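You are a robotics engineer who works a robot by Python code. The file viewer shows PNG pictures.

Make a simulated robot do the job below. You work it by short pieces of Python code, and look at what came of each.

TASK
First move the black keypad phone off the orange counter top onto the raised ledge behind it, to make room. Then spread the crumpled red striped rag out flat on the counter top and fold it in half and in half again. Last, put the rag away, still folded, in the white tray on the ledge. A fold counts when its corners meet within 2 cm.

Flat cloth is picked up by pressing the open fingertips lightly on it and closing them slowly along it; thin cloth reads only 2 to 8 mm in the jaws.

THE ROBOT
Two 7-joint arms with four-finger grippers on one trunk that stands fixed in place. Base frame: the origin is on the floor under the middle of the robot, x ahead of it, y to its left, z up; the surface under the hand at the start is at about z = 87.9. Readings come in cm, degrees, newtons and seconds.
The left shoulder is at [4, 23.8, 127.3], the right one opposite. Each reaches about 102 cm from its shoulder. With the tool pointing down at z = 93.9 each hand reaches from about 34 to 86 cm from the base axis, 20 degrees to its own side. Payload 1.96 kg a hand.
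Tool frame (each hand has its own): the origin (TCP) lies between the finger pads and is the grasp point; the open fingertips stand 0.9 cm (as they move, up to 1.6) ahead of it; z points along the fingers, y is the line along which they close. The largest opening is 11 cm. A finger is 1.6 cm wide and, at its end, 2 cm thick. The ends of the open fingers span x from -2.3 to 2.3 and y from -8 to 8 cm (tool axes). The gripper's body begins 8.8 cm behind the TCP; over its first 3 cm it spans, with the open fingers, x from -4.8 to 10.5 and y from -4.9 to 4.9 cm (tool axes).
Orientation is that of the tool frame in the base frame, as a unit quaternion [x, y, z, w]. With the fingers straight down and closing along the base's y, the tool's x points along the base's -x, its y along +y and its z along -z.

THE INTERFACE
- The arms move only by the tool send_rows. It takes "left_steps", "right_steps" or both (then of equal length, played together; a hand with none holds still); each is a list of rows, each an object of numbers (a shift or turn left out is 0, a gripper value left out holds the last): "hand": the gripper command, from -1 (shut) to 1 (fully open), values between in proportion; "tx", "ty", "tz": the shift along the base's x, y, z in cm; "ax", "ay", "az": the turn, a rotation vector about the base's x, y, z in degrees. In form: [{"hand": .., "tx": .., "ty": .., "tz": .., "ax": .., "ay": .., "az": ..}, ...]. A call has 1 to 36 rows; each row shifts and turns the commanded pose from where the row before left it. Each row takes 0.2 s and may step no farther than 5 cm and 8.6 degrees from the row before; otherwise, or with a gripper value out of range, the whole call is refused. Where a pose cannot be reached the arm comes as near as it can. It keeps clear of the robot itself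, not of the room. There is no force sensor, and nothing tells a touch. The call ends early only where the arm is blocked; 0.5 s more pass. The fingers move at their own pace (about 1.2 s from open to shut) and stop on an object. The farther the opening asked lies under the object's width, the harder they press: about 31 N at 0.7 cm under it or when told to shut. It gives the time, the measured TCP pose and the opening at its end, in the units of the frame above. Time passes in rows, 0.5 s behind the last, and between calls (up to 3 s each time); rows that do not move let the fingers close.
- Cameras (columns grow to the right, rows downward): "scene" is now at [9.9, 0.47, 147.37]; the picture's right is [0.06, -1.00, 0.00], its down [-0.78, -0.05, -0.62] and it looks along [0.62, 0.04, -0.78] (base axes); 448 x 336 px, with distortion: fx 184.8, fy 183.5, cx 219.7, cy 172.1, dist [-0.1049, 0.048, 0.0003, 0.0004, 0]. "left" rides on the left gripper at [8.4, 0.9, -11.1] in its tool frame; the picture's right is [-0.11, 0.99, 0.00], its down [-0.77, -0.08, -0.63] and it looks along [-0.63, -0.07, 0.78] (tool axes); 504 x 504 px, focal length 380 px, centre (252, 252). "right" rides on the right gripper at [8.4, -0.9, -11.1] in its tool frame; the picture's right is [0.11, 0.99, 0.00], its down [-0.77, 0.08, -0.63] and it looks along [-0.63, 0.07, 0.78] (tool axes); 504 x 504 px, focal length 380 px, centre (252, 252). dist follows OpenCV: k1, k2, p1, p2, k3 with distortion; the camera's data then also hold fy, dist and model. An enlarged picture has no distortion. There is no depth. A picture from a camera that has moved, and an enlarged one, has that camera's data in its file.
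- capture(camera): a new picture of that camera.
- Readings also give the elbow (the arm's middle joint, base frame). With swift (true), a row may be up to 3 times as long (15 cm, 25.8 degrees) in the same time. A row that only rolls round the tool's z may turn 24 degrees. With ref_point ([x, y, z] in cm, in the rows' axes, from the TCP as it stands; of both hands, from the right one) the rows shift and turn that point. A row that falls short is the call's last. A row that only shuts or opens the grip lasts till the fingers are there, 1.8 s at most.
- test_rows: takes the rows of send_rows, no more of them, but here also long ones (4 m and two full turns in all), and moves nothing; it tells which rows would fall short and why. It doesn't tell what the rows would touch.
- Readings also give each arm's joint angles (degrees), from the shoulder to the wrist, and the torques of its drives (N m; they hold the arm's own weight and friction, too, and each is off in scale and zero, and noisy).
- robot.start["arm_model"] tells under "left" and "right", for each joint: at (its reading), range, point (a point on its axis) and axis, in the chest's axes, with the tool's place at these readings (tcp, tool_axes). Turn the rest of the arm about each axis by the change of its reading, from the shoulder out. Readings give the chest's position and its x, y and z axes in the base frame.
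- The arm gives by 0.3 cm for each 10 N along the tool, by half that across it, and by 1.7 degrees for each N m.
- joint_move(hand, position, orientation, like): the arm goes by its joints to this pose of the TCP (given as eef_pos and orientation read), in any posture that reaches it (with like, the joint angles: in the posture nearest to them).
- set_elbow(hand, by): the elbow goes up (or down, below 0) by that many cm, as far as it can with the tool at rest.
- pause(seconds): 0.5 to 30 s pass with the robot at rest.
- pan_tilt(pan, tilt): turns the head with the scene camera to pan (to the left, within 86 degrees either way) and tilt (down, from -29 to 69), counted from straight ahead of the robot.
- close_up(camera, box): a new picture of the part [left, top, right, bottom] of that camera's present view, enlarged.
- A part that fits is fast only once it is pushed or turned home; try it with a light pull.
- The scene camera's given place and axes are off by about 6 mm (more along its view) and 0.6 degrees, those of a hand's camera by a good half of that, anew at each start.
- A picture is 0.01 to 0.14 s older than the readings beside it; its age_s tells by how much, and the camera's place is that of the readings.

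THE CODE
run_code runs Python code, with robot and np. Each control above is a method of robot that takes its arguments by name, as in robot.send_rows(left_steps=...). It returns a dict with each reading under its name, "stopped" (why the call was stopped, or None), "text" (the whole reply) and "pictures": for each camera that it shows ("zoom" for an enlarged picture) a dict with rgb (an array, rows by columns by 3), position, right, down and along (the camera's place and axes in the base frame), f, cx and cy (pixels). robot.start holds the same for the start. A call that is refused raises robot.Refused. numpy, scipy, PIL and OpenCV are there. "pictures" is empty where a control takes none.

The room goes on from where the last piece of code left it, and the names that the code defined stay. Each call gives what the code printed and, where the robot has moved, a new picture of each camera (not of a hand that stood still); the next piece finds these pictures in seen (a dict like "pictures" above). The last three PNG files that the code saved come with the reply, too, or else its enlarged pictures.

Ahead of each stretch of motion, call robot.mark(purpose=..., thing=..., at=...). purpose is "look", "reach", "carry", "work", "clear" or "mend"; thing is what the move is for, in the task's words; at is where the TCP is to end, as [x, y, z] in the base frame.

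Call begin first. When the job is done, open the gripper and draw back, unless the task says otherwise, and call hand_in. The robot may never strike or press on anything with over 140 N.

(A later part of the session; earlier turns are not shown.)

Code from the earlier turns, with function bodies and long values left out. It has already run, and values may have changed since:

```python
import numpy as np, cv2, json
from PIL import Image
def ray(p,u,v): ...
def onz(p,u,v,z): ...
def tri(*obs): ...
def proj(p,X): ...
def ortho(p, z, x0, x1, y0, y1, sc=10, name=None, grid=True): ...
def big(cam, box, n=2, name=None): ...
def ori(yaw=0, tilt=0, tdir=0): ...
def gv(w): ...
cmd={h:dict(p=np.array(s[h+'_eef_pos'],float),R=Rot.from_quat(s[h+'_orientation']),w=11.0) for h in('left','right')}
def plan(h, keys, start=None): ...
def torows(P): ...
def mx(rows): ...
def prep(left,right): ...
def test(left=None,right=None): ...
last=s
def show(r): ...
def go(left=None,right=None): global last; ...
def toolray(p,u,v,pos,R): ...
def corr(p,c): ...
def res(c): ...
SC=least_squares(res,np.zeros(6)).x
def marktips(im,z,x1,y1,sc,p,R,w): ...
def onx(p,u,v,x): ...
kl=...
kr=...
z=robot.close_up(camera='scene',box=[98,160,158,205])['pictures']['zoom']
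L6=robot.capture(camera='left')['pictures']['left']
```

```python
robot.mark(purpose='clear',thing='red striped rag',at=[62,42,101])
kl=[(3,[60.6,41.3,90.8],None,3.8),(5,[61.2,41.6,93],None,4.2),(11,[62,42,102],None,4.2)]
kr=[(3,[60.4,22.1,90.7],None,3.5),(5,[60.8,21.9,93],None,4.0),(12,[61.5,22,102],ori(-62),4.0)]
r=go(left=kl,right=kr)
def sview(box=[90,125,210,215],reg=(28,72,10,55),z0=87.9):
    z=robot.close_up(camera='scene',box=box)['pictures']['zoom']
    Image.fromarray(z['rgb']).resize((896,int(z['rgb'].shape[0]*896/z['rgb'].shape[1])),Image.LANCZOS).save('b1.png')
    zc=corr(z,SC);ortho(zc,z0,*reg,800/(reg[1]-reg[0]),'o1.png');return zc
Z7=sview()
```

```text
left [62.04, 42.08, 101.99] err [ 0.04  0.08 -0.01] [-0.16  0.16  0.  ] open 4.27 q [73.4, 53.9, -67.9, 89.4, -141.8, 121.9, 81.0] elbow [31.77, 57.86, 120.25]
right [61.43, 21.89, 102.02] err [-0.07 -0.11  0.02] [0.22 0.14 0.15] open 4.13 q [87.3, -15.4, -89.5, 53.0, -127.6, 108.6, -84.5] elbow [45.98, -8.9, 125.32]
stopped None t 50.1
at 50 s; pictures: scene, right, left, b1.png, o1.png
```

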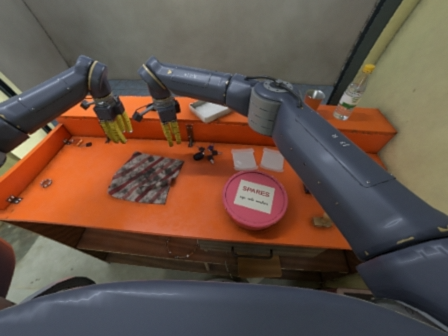

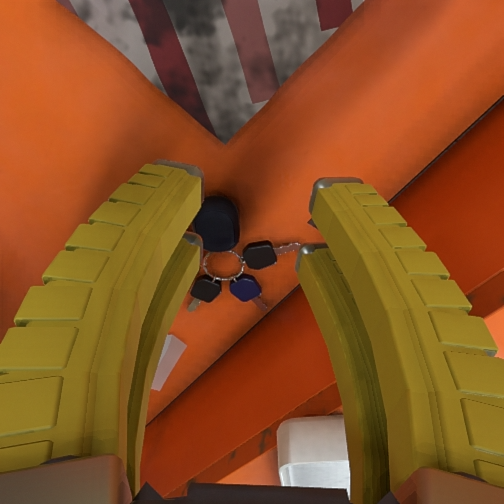

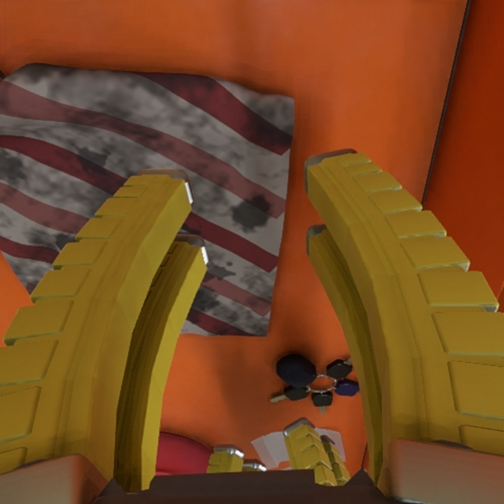

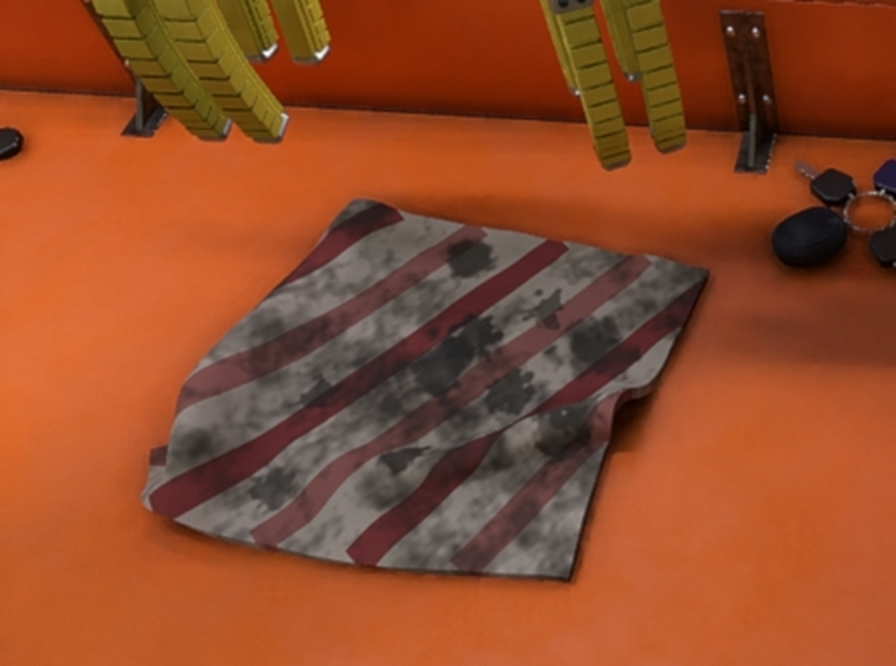

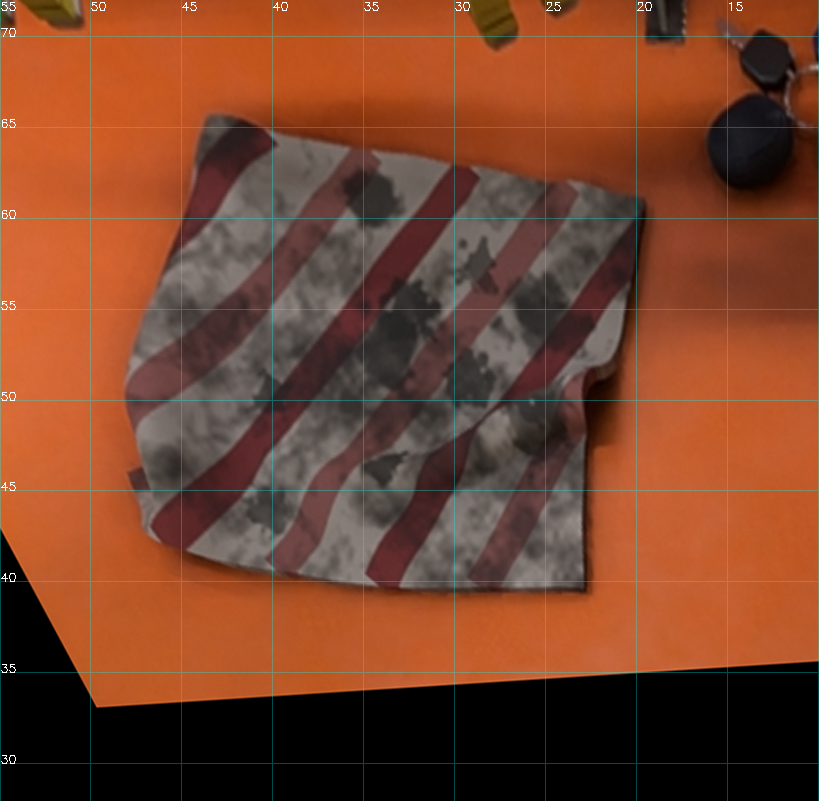

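```python
L7=seen['left'];R7=seen['right']
L7b=big('left',[0,40,160,200],2,'b2.png')
ortho(L7,87.9,38,70,14,54,24,'o2.png');ortho(R7,87.9,45,72,10,37,28,'o3.png');
```

```text
at 50 s; pictures: b2.png, o2.png, o3.png
```

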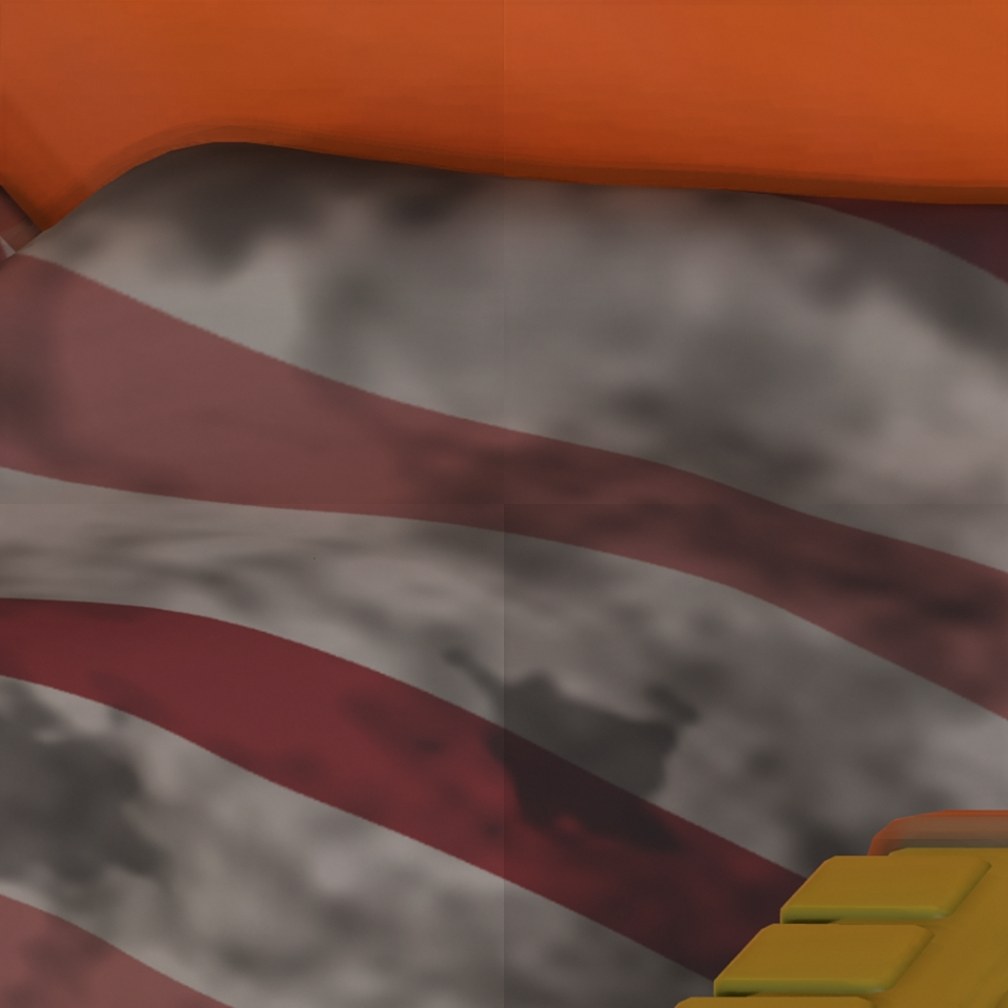

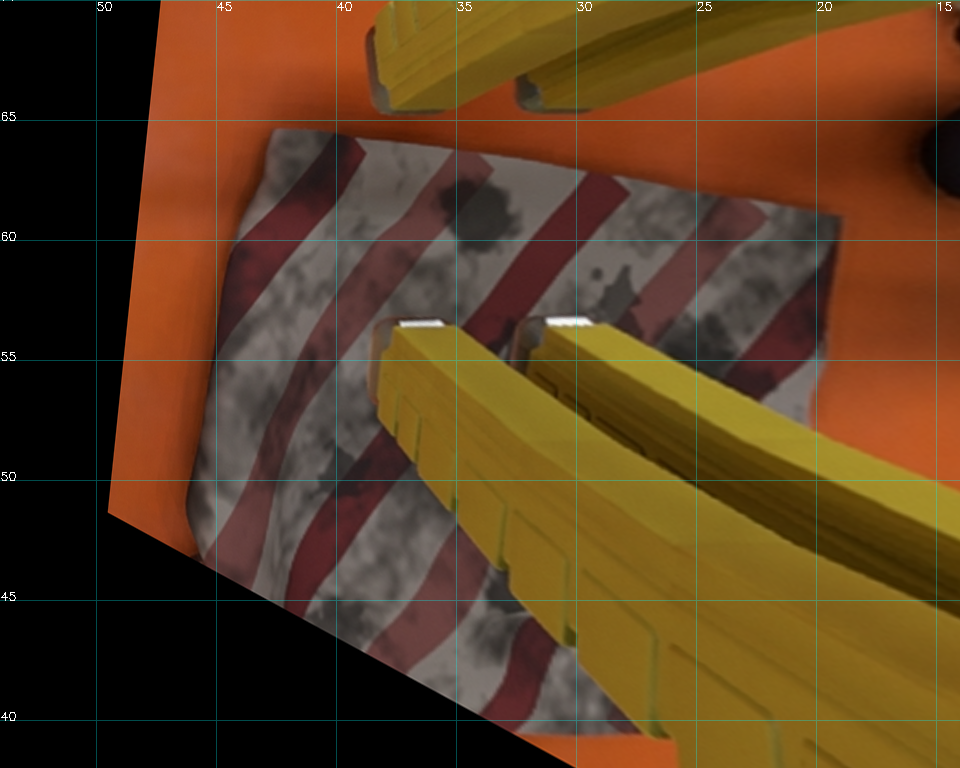

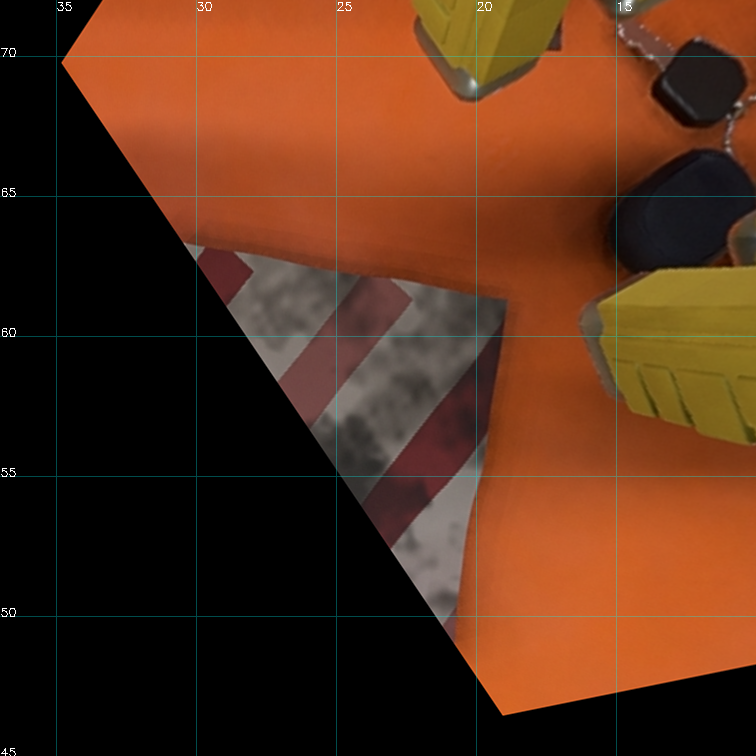

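```python
Ap=np.array([59.0,21.9]);Dp=np.array([42.3,24.9])
def seq(h,*segs):
    st=dict(cmd[h]);out=[st]
    for k in segs:
        P=plan(h,k,start=st);out+=P[1:];st=P[-1]
    return out
Pl=seq('left',[(6,[*Ap,92],ori(171),3.8)],[(1,[*Ap,89.5],None,None)],[(4,[57,32,108],ori(176),0),(8,[55.5,43,124],ori(180),0)],[(8,[55.5,13,90.3],None,0)])
Pr=seq('right',[(6,[*Dp,92],ori(0),3.8)],[(1,[*Dp,89.5],None,None)],[(4,[38.5,33,108],ori(0),0),(8,[36.3,43,124],ori(0),0)],[(8,[36.3,13,90.3],None,0)])
test(left=Pl,right=Pr);
```

```text
{'left_steps': (23, (np.float64(8.28), np.float64(23.83))), 'right_steps': (23, (np.float64(8.28), np.float64(14.93)))}
right hand would fall short: row 11, 12, 13, 14, 15, 16, 17, 18 (row 11: joint 2 at its end (1 is at the shoulder); short by 3.9 cm and 0.0 degrees; another posture of the arm reaches the last pose)
at 50 s; pictures: scene
```

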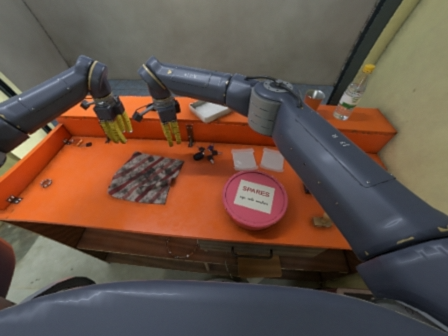

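```python
for (ytop,ztop,tl) in [(42,122,45),(48,127,60)]:
  Pl=seq('left',[(6,[*Ap,92],ori(171),3.8)],[(1,[*Ap,89.5],None,None)],[(4,[57,31,106],ori(176,10,90),0),(8,[55.5,ytop,ztop],ori(180,20,90),0)],[(8,[55.5,13,90.3],ori(180),0)])
  Pr=seq('right',[(6,[*Dp,92],ori(0),3.8)],[(1,[*Dp,89.5],None,None)],[(4,[38.5,32,106],ori(0,tl*0.55,90),0),(8,[36.3,ytop,ztop],ori(0,tl,90),0)],[(8,[36.3,13,90.3],ori(0),0)])
  test(left=Pl,right=Pr);
```

```text
{'left_steps': (23, (np.float64(7.89), np.float64(23.83))), 'right_steps': (23, (np.float64(7.89), np.float64(14.93)))}
every row is in reach
{'left_steps': (23, (np.float64(9.31), np.float64(23.83))), 'right_steps': (23, (np.float64(9.31), np.float64(14.93)))}
every row is in reach
at 50 s; pictures: scene
```

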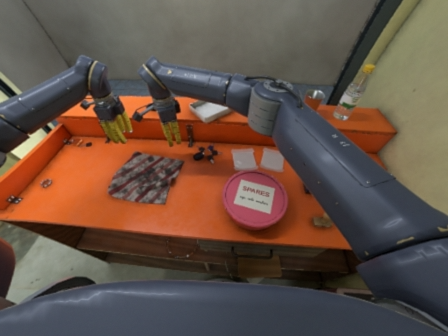

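```python
robot.mark(purpose='mend',thing='red striped rag',at=[59.0,21.9,89.6])
kl=[(3,[62,41,102],ori(270-14),4.1),(12,[59.8,25,97],ori(270-84),3.9),(16,[*Ap,92.3],ori(171),3.8)]
kr=[(6,[48.5,23.6,100.5],ori(-27),4),(11,[43,24.7,95.5],ori(-4),3.9),(16,[*Dp,92.3],ori(0),3.8)]
test(left=kl,right=kr)
r=go(left=kl,right=kr)
print(r['left_joint torques'],r['right_joint torques'])
```

```text
{'left_steps': (16, (np.float64(2.39), np.float64(9.04))), 'right_steps': (16, (np.float64(2.97), np.float64(7.71)))}
every row is in reach
Traceback (most recent call last):
  File "code35", line 6, in <module>
    r=go(left=kl,right=kr)
  File "code6", line 51, in go
    r=robot.send_rows(**a);last=r
Refused: row 7 steps farther than a row can; nothing moved
at 50 s; pictures: scene
```

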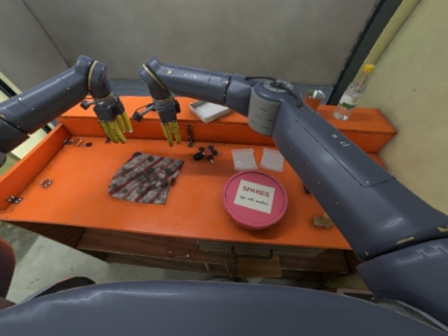

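```python
kl=[(3,[62,41,102],ori(270-14),4.1),(13,[59.8,25,97],ori(270-84),3.9),(17,[*Ap,92.3],ori(171),3.8)]
kr=[(6,[48.5,23.6,100.5],ori(-27),4),(12,[43,24.7,95.5],ori(-4),3.9),(17,[*Dp,92.3],ori(0),3.8)]
r=go(left=kl,right=kr)
print(r['left_joint torques'],r['right_joint torques'])
L8=seen['left'];R8=seen['right']
def tipview(h,p,z0=87.9,name='o1.png',rad=9,w=None):
    c=cmd[h];x,y=c['p'][:2];x=round(x);y=round(y);sc=36
    im=ortho(p,z0,x-rad,x+rad,y-rad,y+rad,sc)
    Image.fromarray(marktips(im,z0,x+rad,y+rad,sc,np.array(last[h+'_eef_pos']),c['R'],w or c['w'])).save(name)
tipview('left',L8,name='o1.png');tipview('right',R8,name='o2.png')
```

```text
left [58.96, 21.85, 92.39] err [-0.04 -0.05  0.09] [-0.01 -0.11  0.28] open 4.02 q [74.4, 40.0, -85.3, 99.5, -135.8, 105.0, 17.5] elbow [38.87, 49.55, 117.61]
right [42.35, 24.84, 92.4] err [ 0.05 -0.06  0.1 ] [-0.11  0.   -0.23] open 3.91 q [81.0, -15.2, -99.4, 84.1, -128.4, 98.9, -109.6] elbow [45.3, -9.21, 120.37]
stopped None t 53.8
[31.17, 3.74, 12.06, 2.82, -0.19, 0.19, -0.04] [24.45, -1.62, 13.19, 1.4, -0.18, -0.15, 0.07]
at 54 s; pictures: scene, right, left, o1.png, o2.png
```

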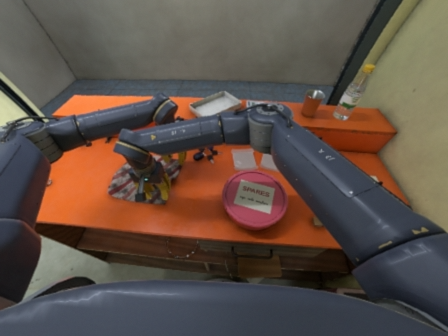

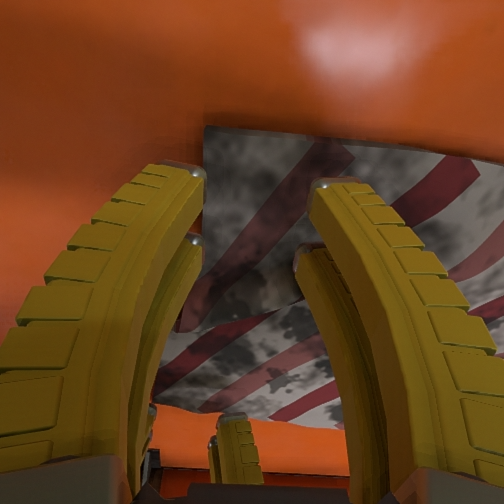

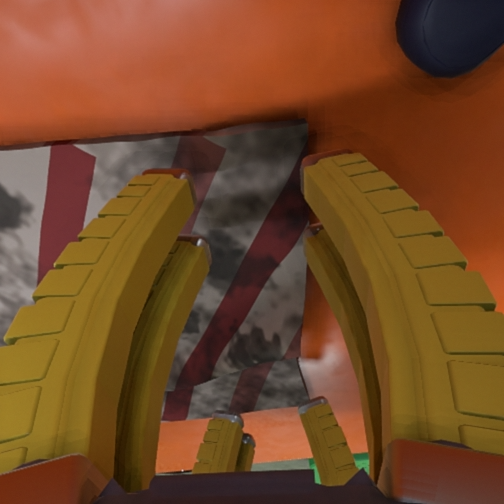

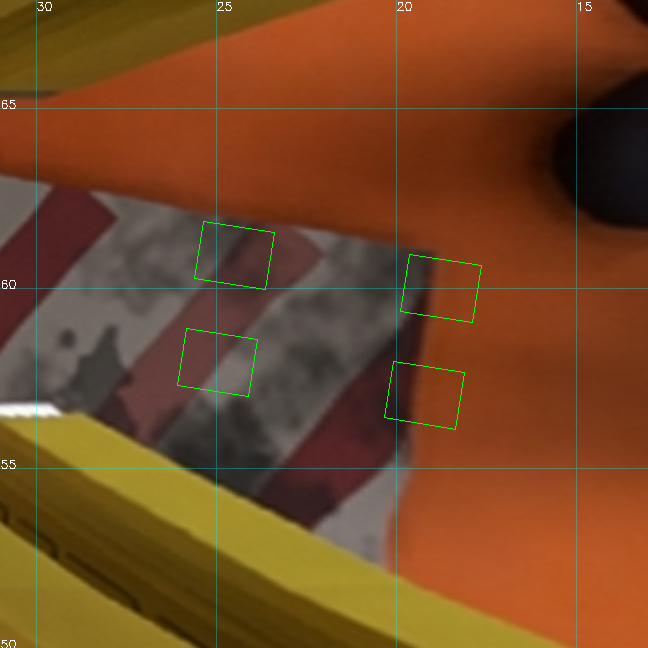

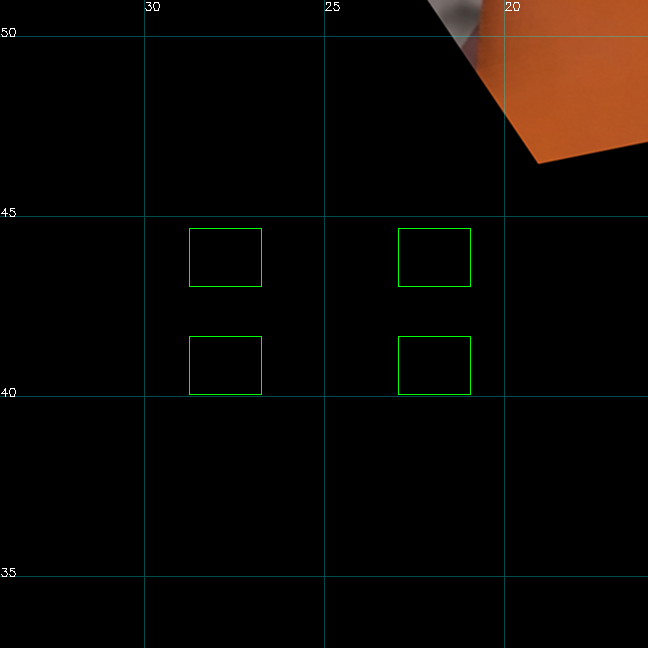

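```python
L8=seen['left'];R8=seen['right']
tipview('left',L8,name='o1.png');tipview('right',R8,name='o2.png')
print('A',tri((L8,307,124),(R7,225,144)),tri((L8,307,124),(L7,267,336)),'D',onz(R8,205,128,87.9),tri((R8,205,128),(L8,312,398)))
```

```text
A (array([61.23, 19.14, 88.4 ]), [0.02, 0.02]) (array([61.11, 19.14, 88.07]), [0.0, 0.0]) D [40.02 22.7  87.9 ] (array([40.01, 22.52, 87.89]), [0.18, 0.18])
at 54 s; pictures: o1.png, o2.png
```

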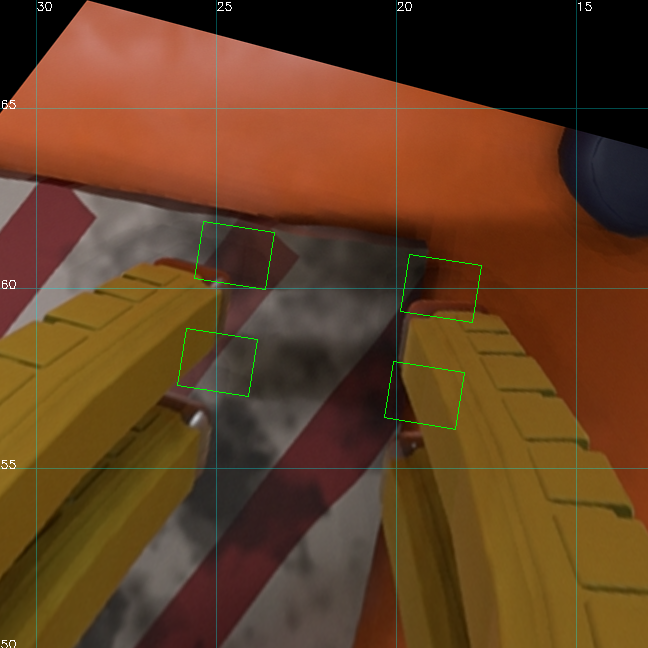

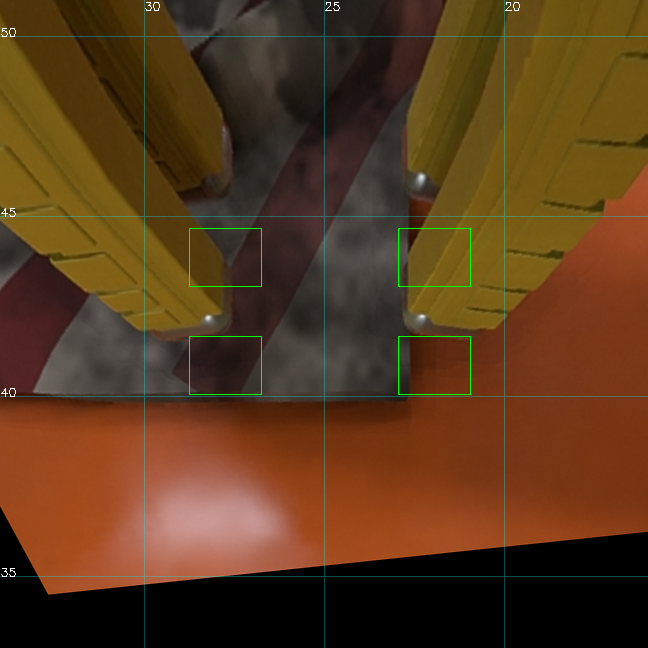

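```python
def lin(P,n,dp=(0,0,0),w=None):
    a=P[-1]
    for i in range(1,n+1):
        P.append(dict(p=a['p']+np.array(dp)*i/n,R=a['R'],w=a['w'] if w is None else a['w']+(w-a['w'])*i/n))
    return P
Pl=plan('left',[(4,[59.0,21.9,89.25],None,None)]);Pr=plan('right',[(4,[42.45,25.3,89.25],None,None)])
lin(Pl,6,(0.1,0.65,0.1),0);lin(Pr,6,(0,0.66,0.1),0)
lin(Pl,1);lin(Pr,1)
r=go(left=Pl,right=Pr)
print(r['left_joint torques'],r['right_joint torques'])
```

```text
left [59.04, 22.63, 89.42] err [-0.06  0.08  0.07] [-0.12 -0.11  0.17] open 0.69 q [71.6, 40.3, -85.4, 98.0, -136.6, 101.9, 17.5] elbow [38.26, 50.16, 116.03]
right [42.45, 25.85, 89.46] err [ 0.   -0.11  0.11] [-0.23  0.   -0.23] open 0.74 q [78.7, -16.8, -101.4, 80.4, -128.8, 96.6, -110.1] elbow [44.59, -8.22, 118.56]
stopped None t 56.5
[29.31, 4.11, 9.91, 2.6, -0.25, 0.37, -0.17] [24.44, -2.94, 12.44, 1.41, -0.1, -0.27, 0.06]
at 56 s; pictures: scene, right, left
```

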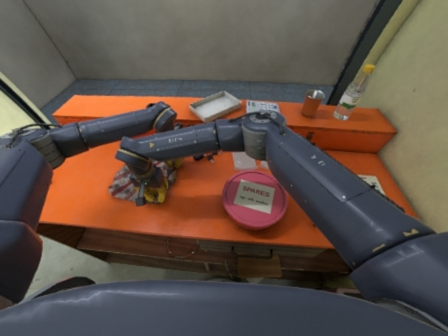

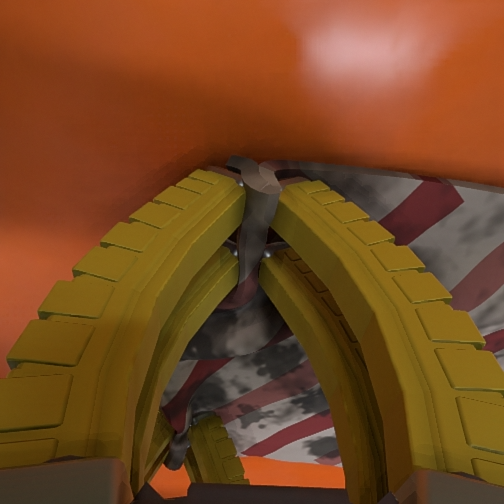

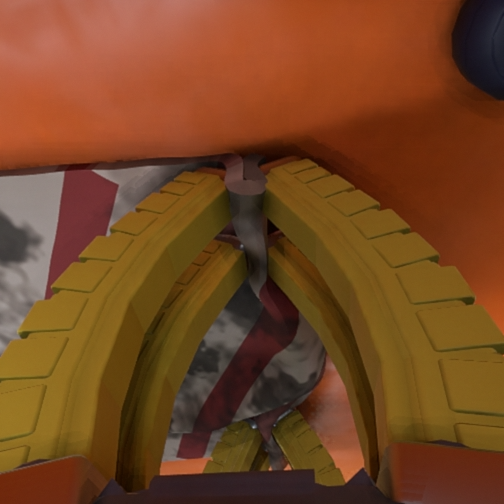

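```python
robot.mark(purpose='mend',thing='red striped rag',at=[55.5,42,122])
kl=[(5,[58.6,26.5,97],ori(174,4,90),0),(11,[56.8,35,112],ori(178,13,90),0),(17,[55.5,42,122],ori(180,20,90),0)]
kr=[(5,[40.6,28.3,97],ori(0,13,90),0),(11,[38.0,35.5,112],ori(0,33,90),0),(17,[36.5,42,122],ori(0,45,90),0)]
test(left=kl,right=kr)
r=go(left=kl,right=kr)
```

```text
{'left_steps': (17, (np.float64(3.19), np.float64(1.81))), 'right_steps': (17, (np.float64(3.11), np.float64(3.65)))}
every row is in reach
left [55.42, 42.18, 122.17] err [-0.08  0.18  0.17] [ 0.04 -0.42  0.39] open 0.65 q [119.3, 53.2, -107.0, 102.6, -137.9, 137.0, -6.8] elbow [29.83, 57.55, 140.69]
right [36.42, 41.93, 122.04] err [-0.08 -0.07  0.04] [-0.08  0.    0.  ] open 0.66 q [86.5, -20.4, -70.1, 90.7, -131.5, 81.3, -93.2] elbow [44.44, -5.39, 126.01]
stopped None t 60.4
at 60 s; pictures: scene, right, left
```

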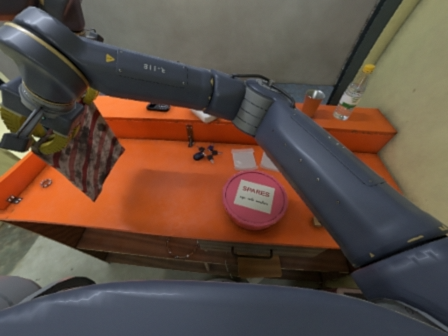

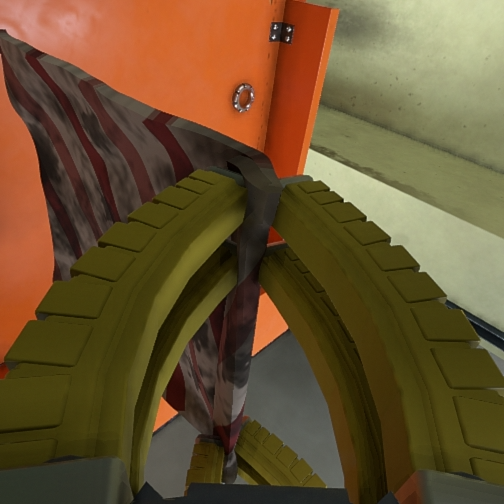

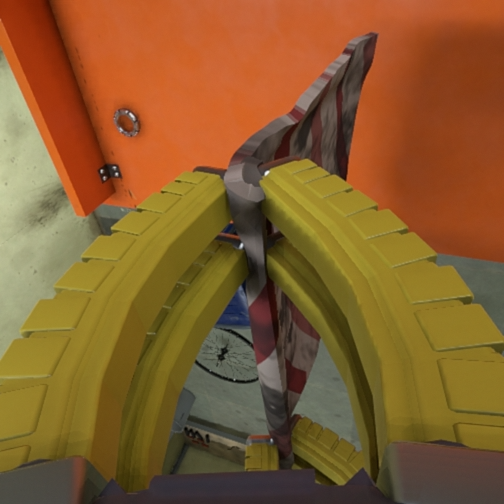

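```python
L9=robot.capture(camera='left')['pictures']['left'];R9=robot.capture(camera='right')['pictures']['right']
z=robot.close_up(camera='scene',box=[10,90,150,210])['pictures']['zoom'];Z9=corr(z,SC)
Image.fromarray(z['rgb']).resize((z['rgb'].shape[1]*2,z['rgb'].shape[0]*2),Image.LANCZOS).save('b1.png')
L9b=big('left',[200,10,400,210],2,'b2.png');R9b=big('right',[0,10,280,290],2,'b3.png')
```

```text
at 62 s; pictures: b1.png, b2.png, b3.png
```

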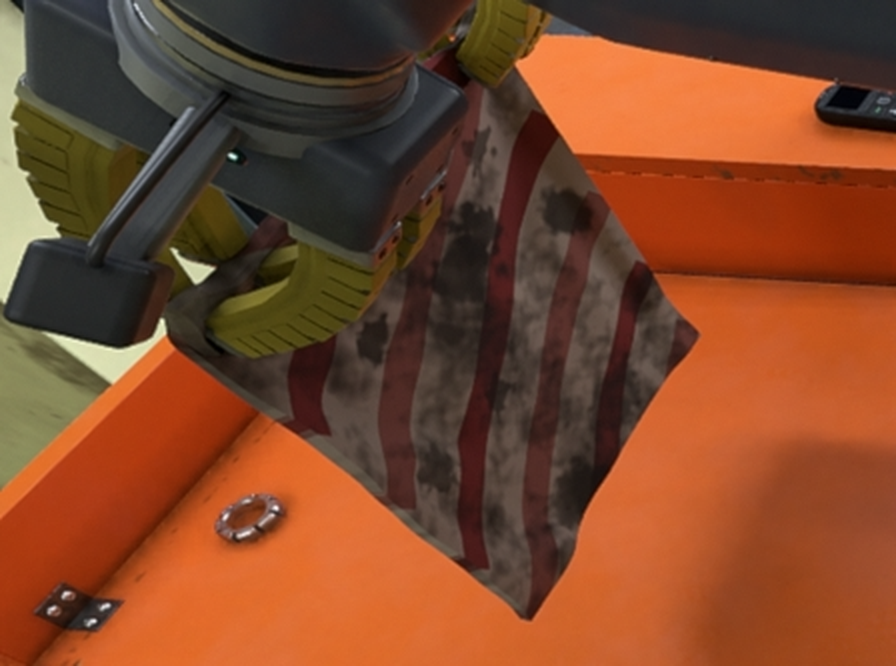

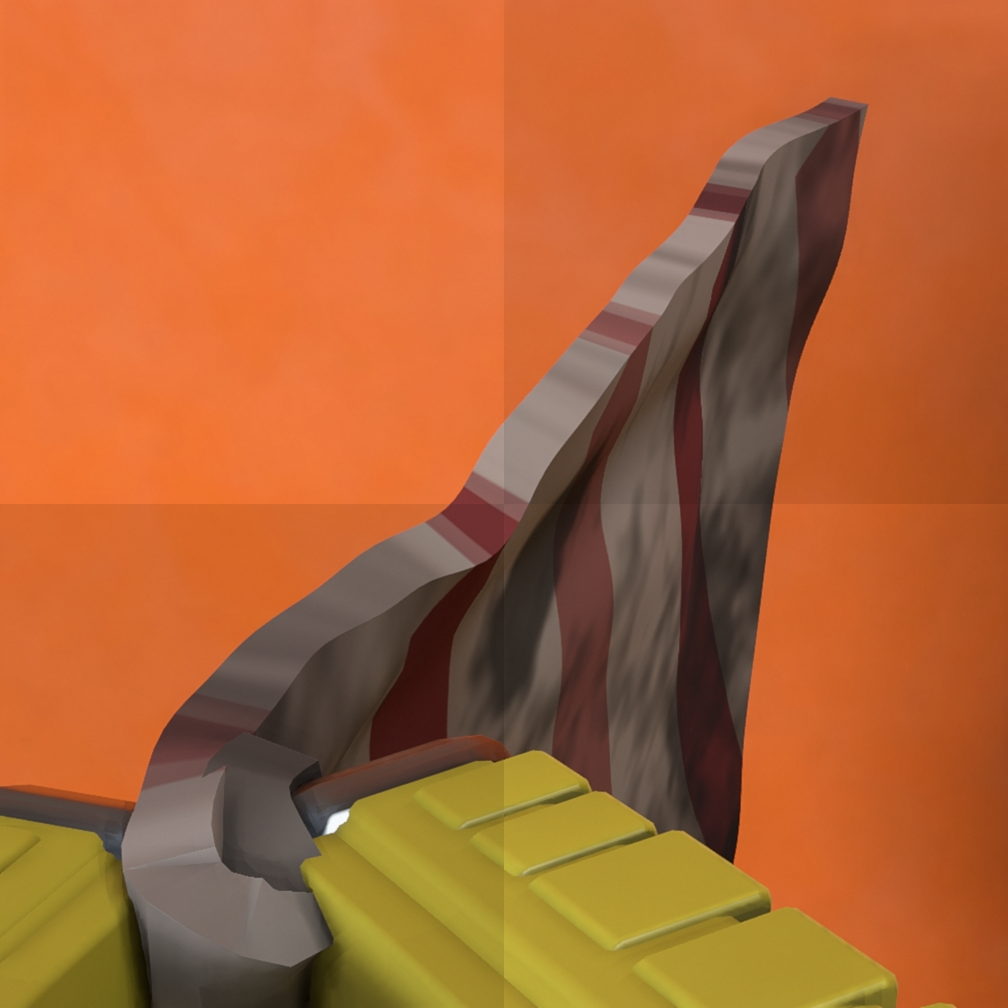

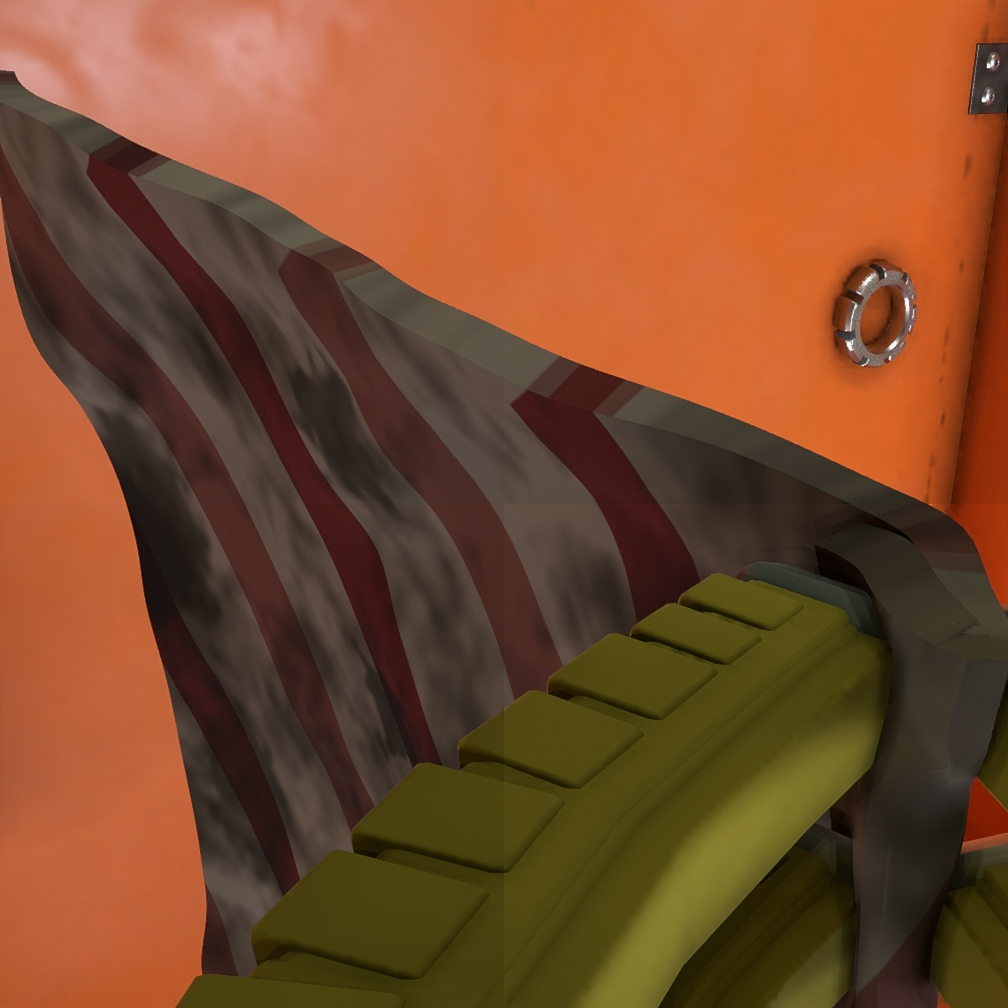

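```python
Bq=tri((Z9,350,167),(L9b,867,105));Cq=tri((Z9,264,310),(R9b,2,80));print(Bq,Cq)
print('D2cap',tri((Z9,243,284),(R9b,88,172)),'P2cap',tri((Z9,207,254),(R9b,278,270)),'D3cap',tri((Z9,165,217),(R9b,511,404)))
print('thick',np.linalg.norm(onz(L9b,470,474,113)-onz(L9b,527,505,113)),onz(L9b,527,505,113))
```

```text
(array([57.42, 41.1 , 97.56]), [0.23, 0.23]) (array([34.3 , 42.8 , 96.71]), [0.2, 0.2])
D2cap (array([ 34.6 ,  42.17, 102.2 ]), [0.21, 0.21]) P2cap (array([ 34.81,  42.77, 107.6 ]), [0.19, 0.19]) D3cap (array([ 35.07,  43.18, 113.2 ]), [0.18, 0.18])
thick 0.6601086497355624 [ 56.85  42.46 113.  ]
at 62 s; pictures: none, as the robot has not moved
```

```python
robot.mark(purpose='work',thing='red striped rag',at=[55.4,13,90.3])
kl=[(6,[55.5,40,113.3],ori(180,19,90),0),(11,[55.4,32,106],ori(180,14,90),0),(17,[55.4,22,97],ori(180,8,90),0),(21,[55.4,16,92],ori(180,3,90),0),(25,[55.4,13,90.2],ori(180),0)]
kr=[(6,[36.6,40,113.3],ori(0,42,90),0),(11,[36.6,32,106],ori(0,30,90),0),(17,[36.6,22,97],ori(0,14,90),0),(21,[36.6,16,92],ori(0,4,90),0),(25,[36.6,13,90.2],ori(0),0)]
t=test(left=kl,right=kr)
if 'every row' in t['text']:
    r=go(left=kl,right=kr)
    Z10=sview(box=[100,130,220,220],reg=(26,66,2,46))
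```

```text
{'left_steps': (25, (np.float64(2.43), np.float64(1.36))), 'right_steps': (25, (np.float64(2.43), np.float64(2.91)))}
every row is in reach
left [55.45, 13.0, 90.24] err [0.05 0.   0.04] [ 0.11 -0.23  0.23] open 0.65 q [72.3, 32.1, -87.0, 103.7, -139.7, 105.5, 38.4] elbow [41.49, 44.66, 115.45]
right [36.51, 12.77, 90.2] err [-0.09 -0.23  0.  ] [ 0.11 -0.11 -0.23] open 0.65 q [81.5, -1.9, -104.6, 110.4, -132.2, 95.5, -94.1] elbow [47.68, -19.19, 120.04]
stopped None t 67.4
at 67 s; pictures: scene, right, left, b1.png, o1.png
```

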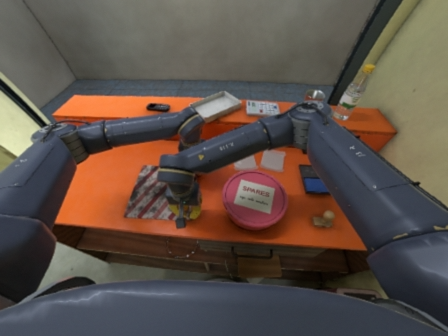

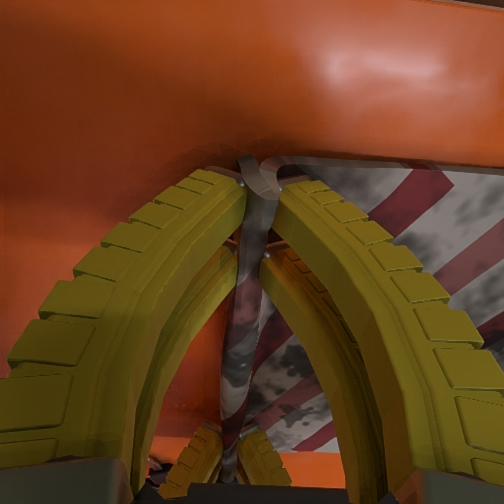

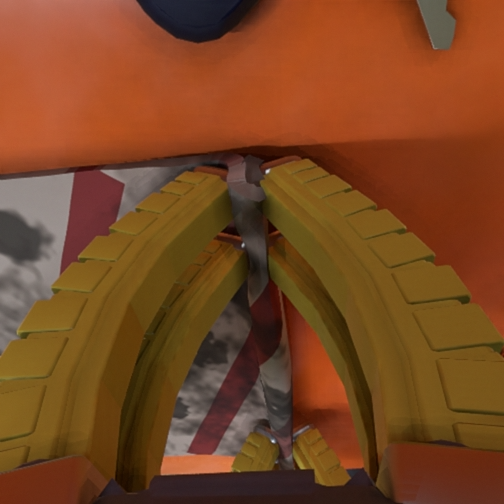

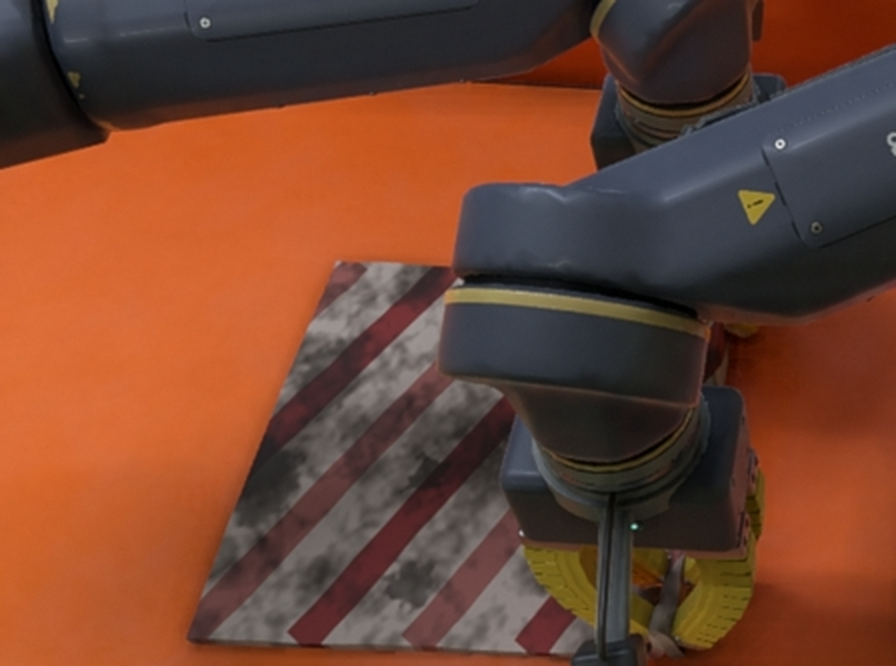

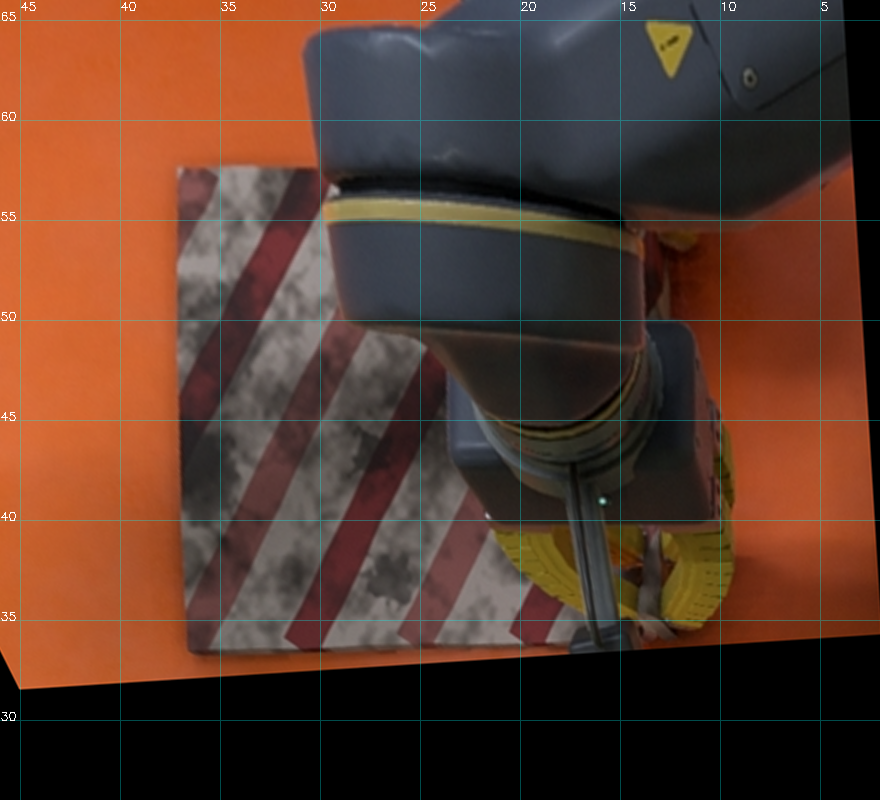

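```python
robot.mark(purpose='clear',thing='red striped rag',at=[54,15,100])
kl=[(3,[55.4,12.5,90.9],None,4.2),(5,[55.4,12.2,93.2],None,4.4),(10,[54,15,100],ori(197),4.2)]
kr=[(3,[36.6,12.5,90.9],None,4.2),(5,[36.6,12.2,93.2],None,4.4),(10,[36.5,12.2,98],ori(-22),4.2)]
r=go(left=kl,right=kr)
```

```text
left [54.13, 15.16, 99.99] err [ 0.13  0.16 -0.01] [-0.11 -0.02  0.02] open 4.36 q [78.4, 35.7, -81.1, 110.2, -137.4, 117.0, 51.1] elbow [41.25, 47.17, 120.24]
right [36.49, 12.03, 98.11] err [-0.01 -0.17  0.11] [ 0.09 -0.13 -0.15] open 4.35 q [84.9, -0.1, -95.6, 114.5, -130.4, 105.3, -76.1] elbow [48.03, -20.12, 122.87]
stopped None t 69.9
at 70 s; pictures: scene, right, left
```

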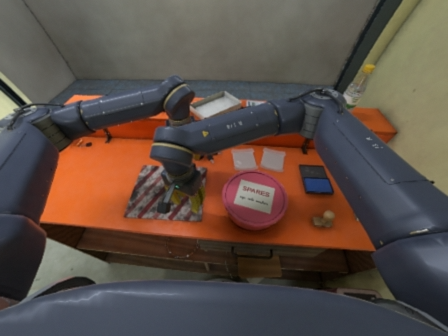

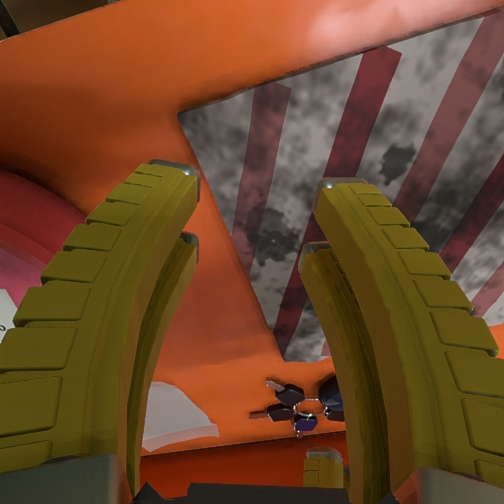

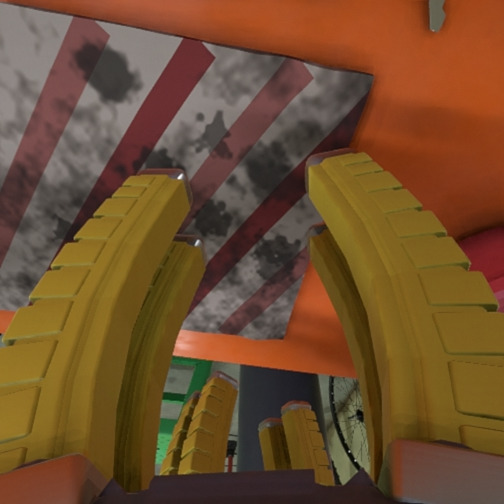

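```python
L11=seen['left'];R11=seen['right']
print('A',tri((L11,372,75),(R11,285,361)),'D',tri((L11,286,340),(R11,179,115)))
Z11=sview(box=[105,140,225,230],reg=(26,66,2,46),z0=88.0)
ortho(L11,88.0,26,66,2,46,20,'o2.png');ortho(R11,88.0,26,66,2,46,20,'o3.png')
Image.fromarray(ortho(Z11,88.0,26,66,2,46,20)).save('o1.png')
```

```text
A (array([57.96,  9.18, 88.46]), [0.03, 0.03]) D (array([34.48,  8.44, 88.48]), [0.19, 0.19])
at 70 s; pictures: o2.png, o3.png, o1.png
```

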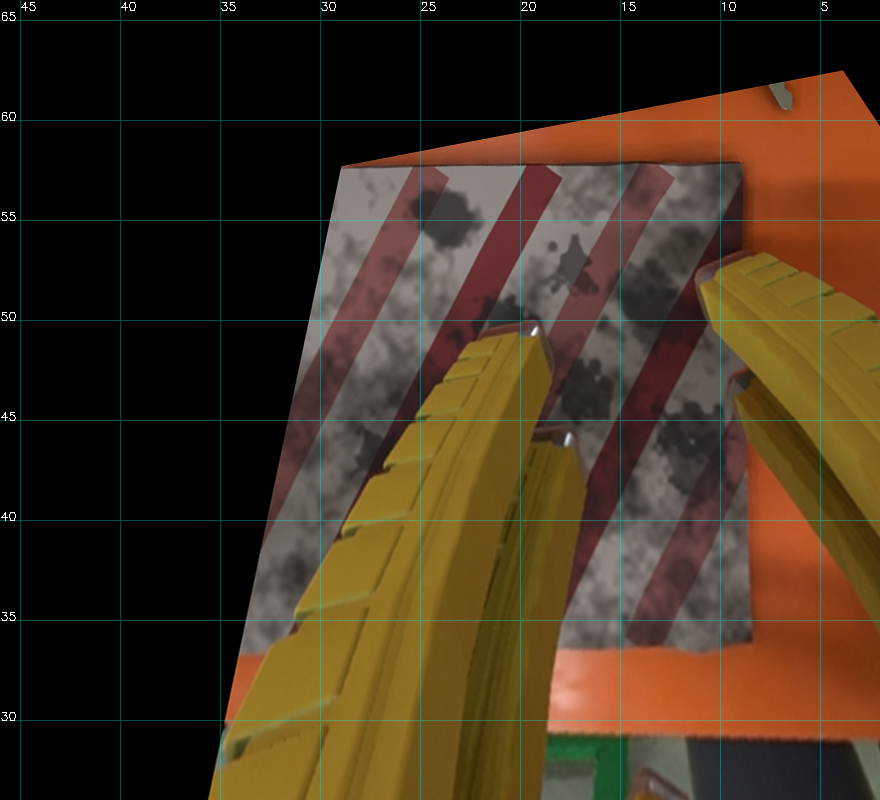

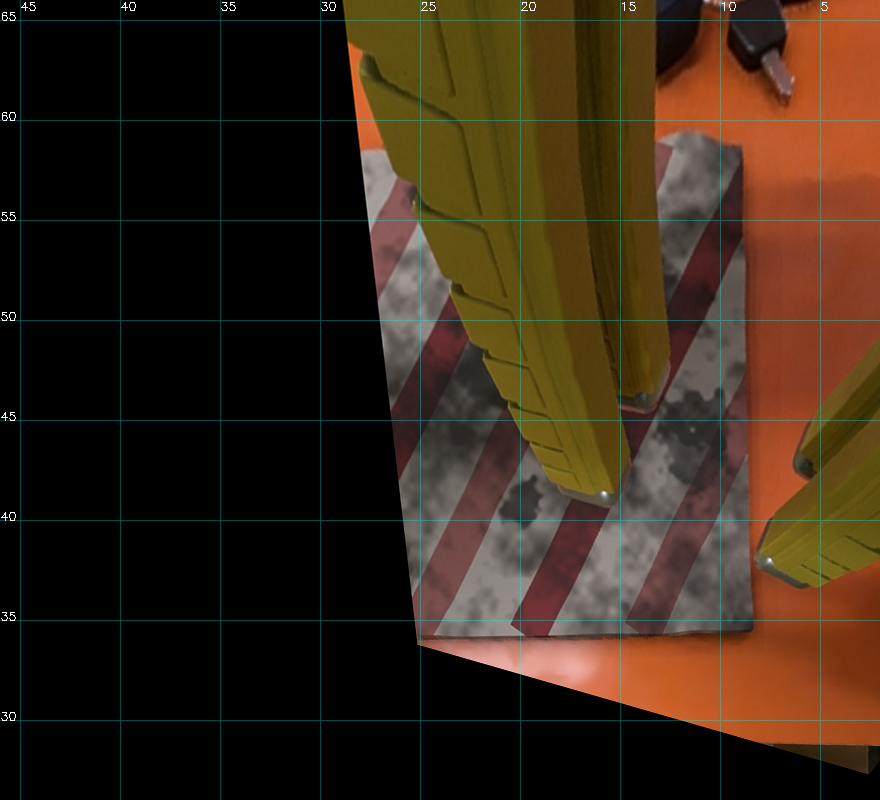

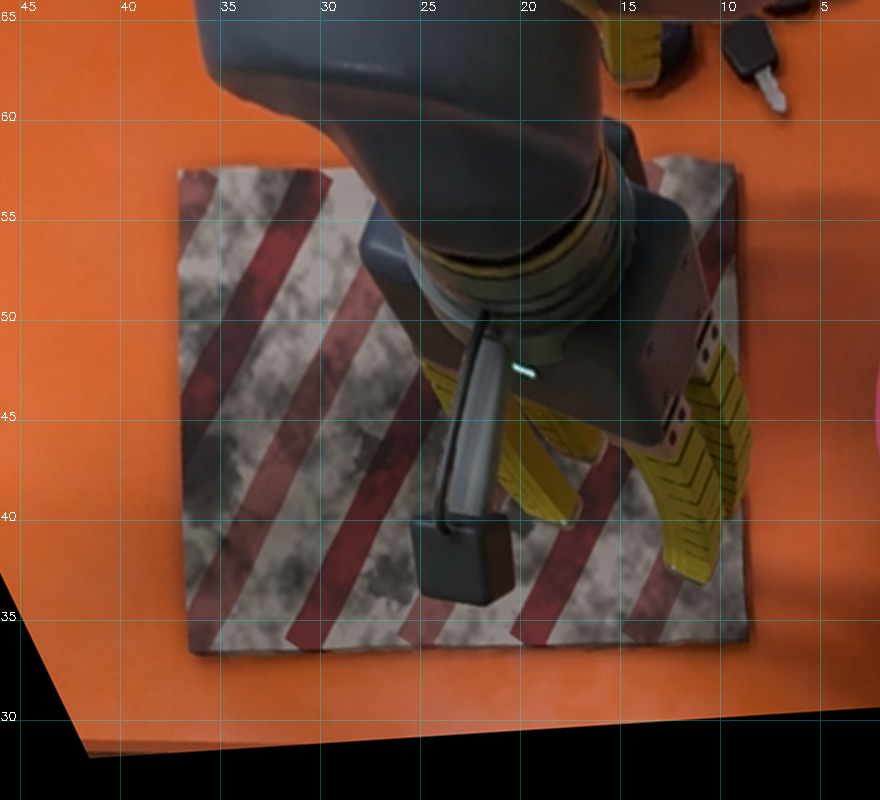

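```python
robot.mark(purpose='reach',thing='red striped rag',at=[36.3,34.0,89.4])
kl=[(4,[49.5,21.5,100.5],ori(219),4.1),(10,[38.5,32.5,96.5],ori(260),3.9),(14,[36.3,34.0,92.3],ori(271),3.8)]
kr=[(4,[36.6,11.6,98],ori(-42),4.1),(10,[36.8,11.1,95],ori(-80),3.9),(14,[36.8,11.1,92.3],ori(-89),3.8)]
t=test(left=kl,right=kr)
if 'every row' in t['text']:
    r=go(left=kl,right=kr)
    print(r['left_joint torques'],r['right_joint torques'])
    L12=robot.capture(camera='left')['pictures']['left'];R12=robot.capture(camera='right')['pictures']['right']
    tipview('left',L12,z0=88.1,name='o1.png');tipview('right',R12,z0=88.1,name='o2.png')
```

```text
{'left_steps': (14, (np.float64(3.22), np.float64(7.86))), 'right_steps': (14, (np.float64(0.89), np.float64(7.39)))}
every row is in reach
left [36.23, 34.08, 92.5] err [-0.07  0.08  0.2 ] [ 0.    0.   -0.03] open 3.92 q [47.5, 68.6, -63.6, 137.3, -146.2, 111.4, 119.7] elbow [18.7, 64.26, 115.58]
right [36.71, 10.89, 92.37] err [-0.09 -0.21  0.07] [0.24 0.08 0.13] open 3.98 q [72.9, 2.2, -93.2, 113.7, -144.7, 114.0, -17.2] elbow [46.24, -21.92, 113.73]
stopped None t 73.6
[15.88, 12.48, 8.58, 3.82, -0.02, 0.33, -0.12] [23.29, -1.69, 12.8, 2.48, -0.15, -0.06, 0.02]
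at 74 s; pictures: scene, right, left, o1.png, o2.png
```

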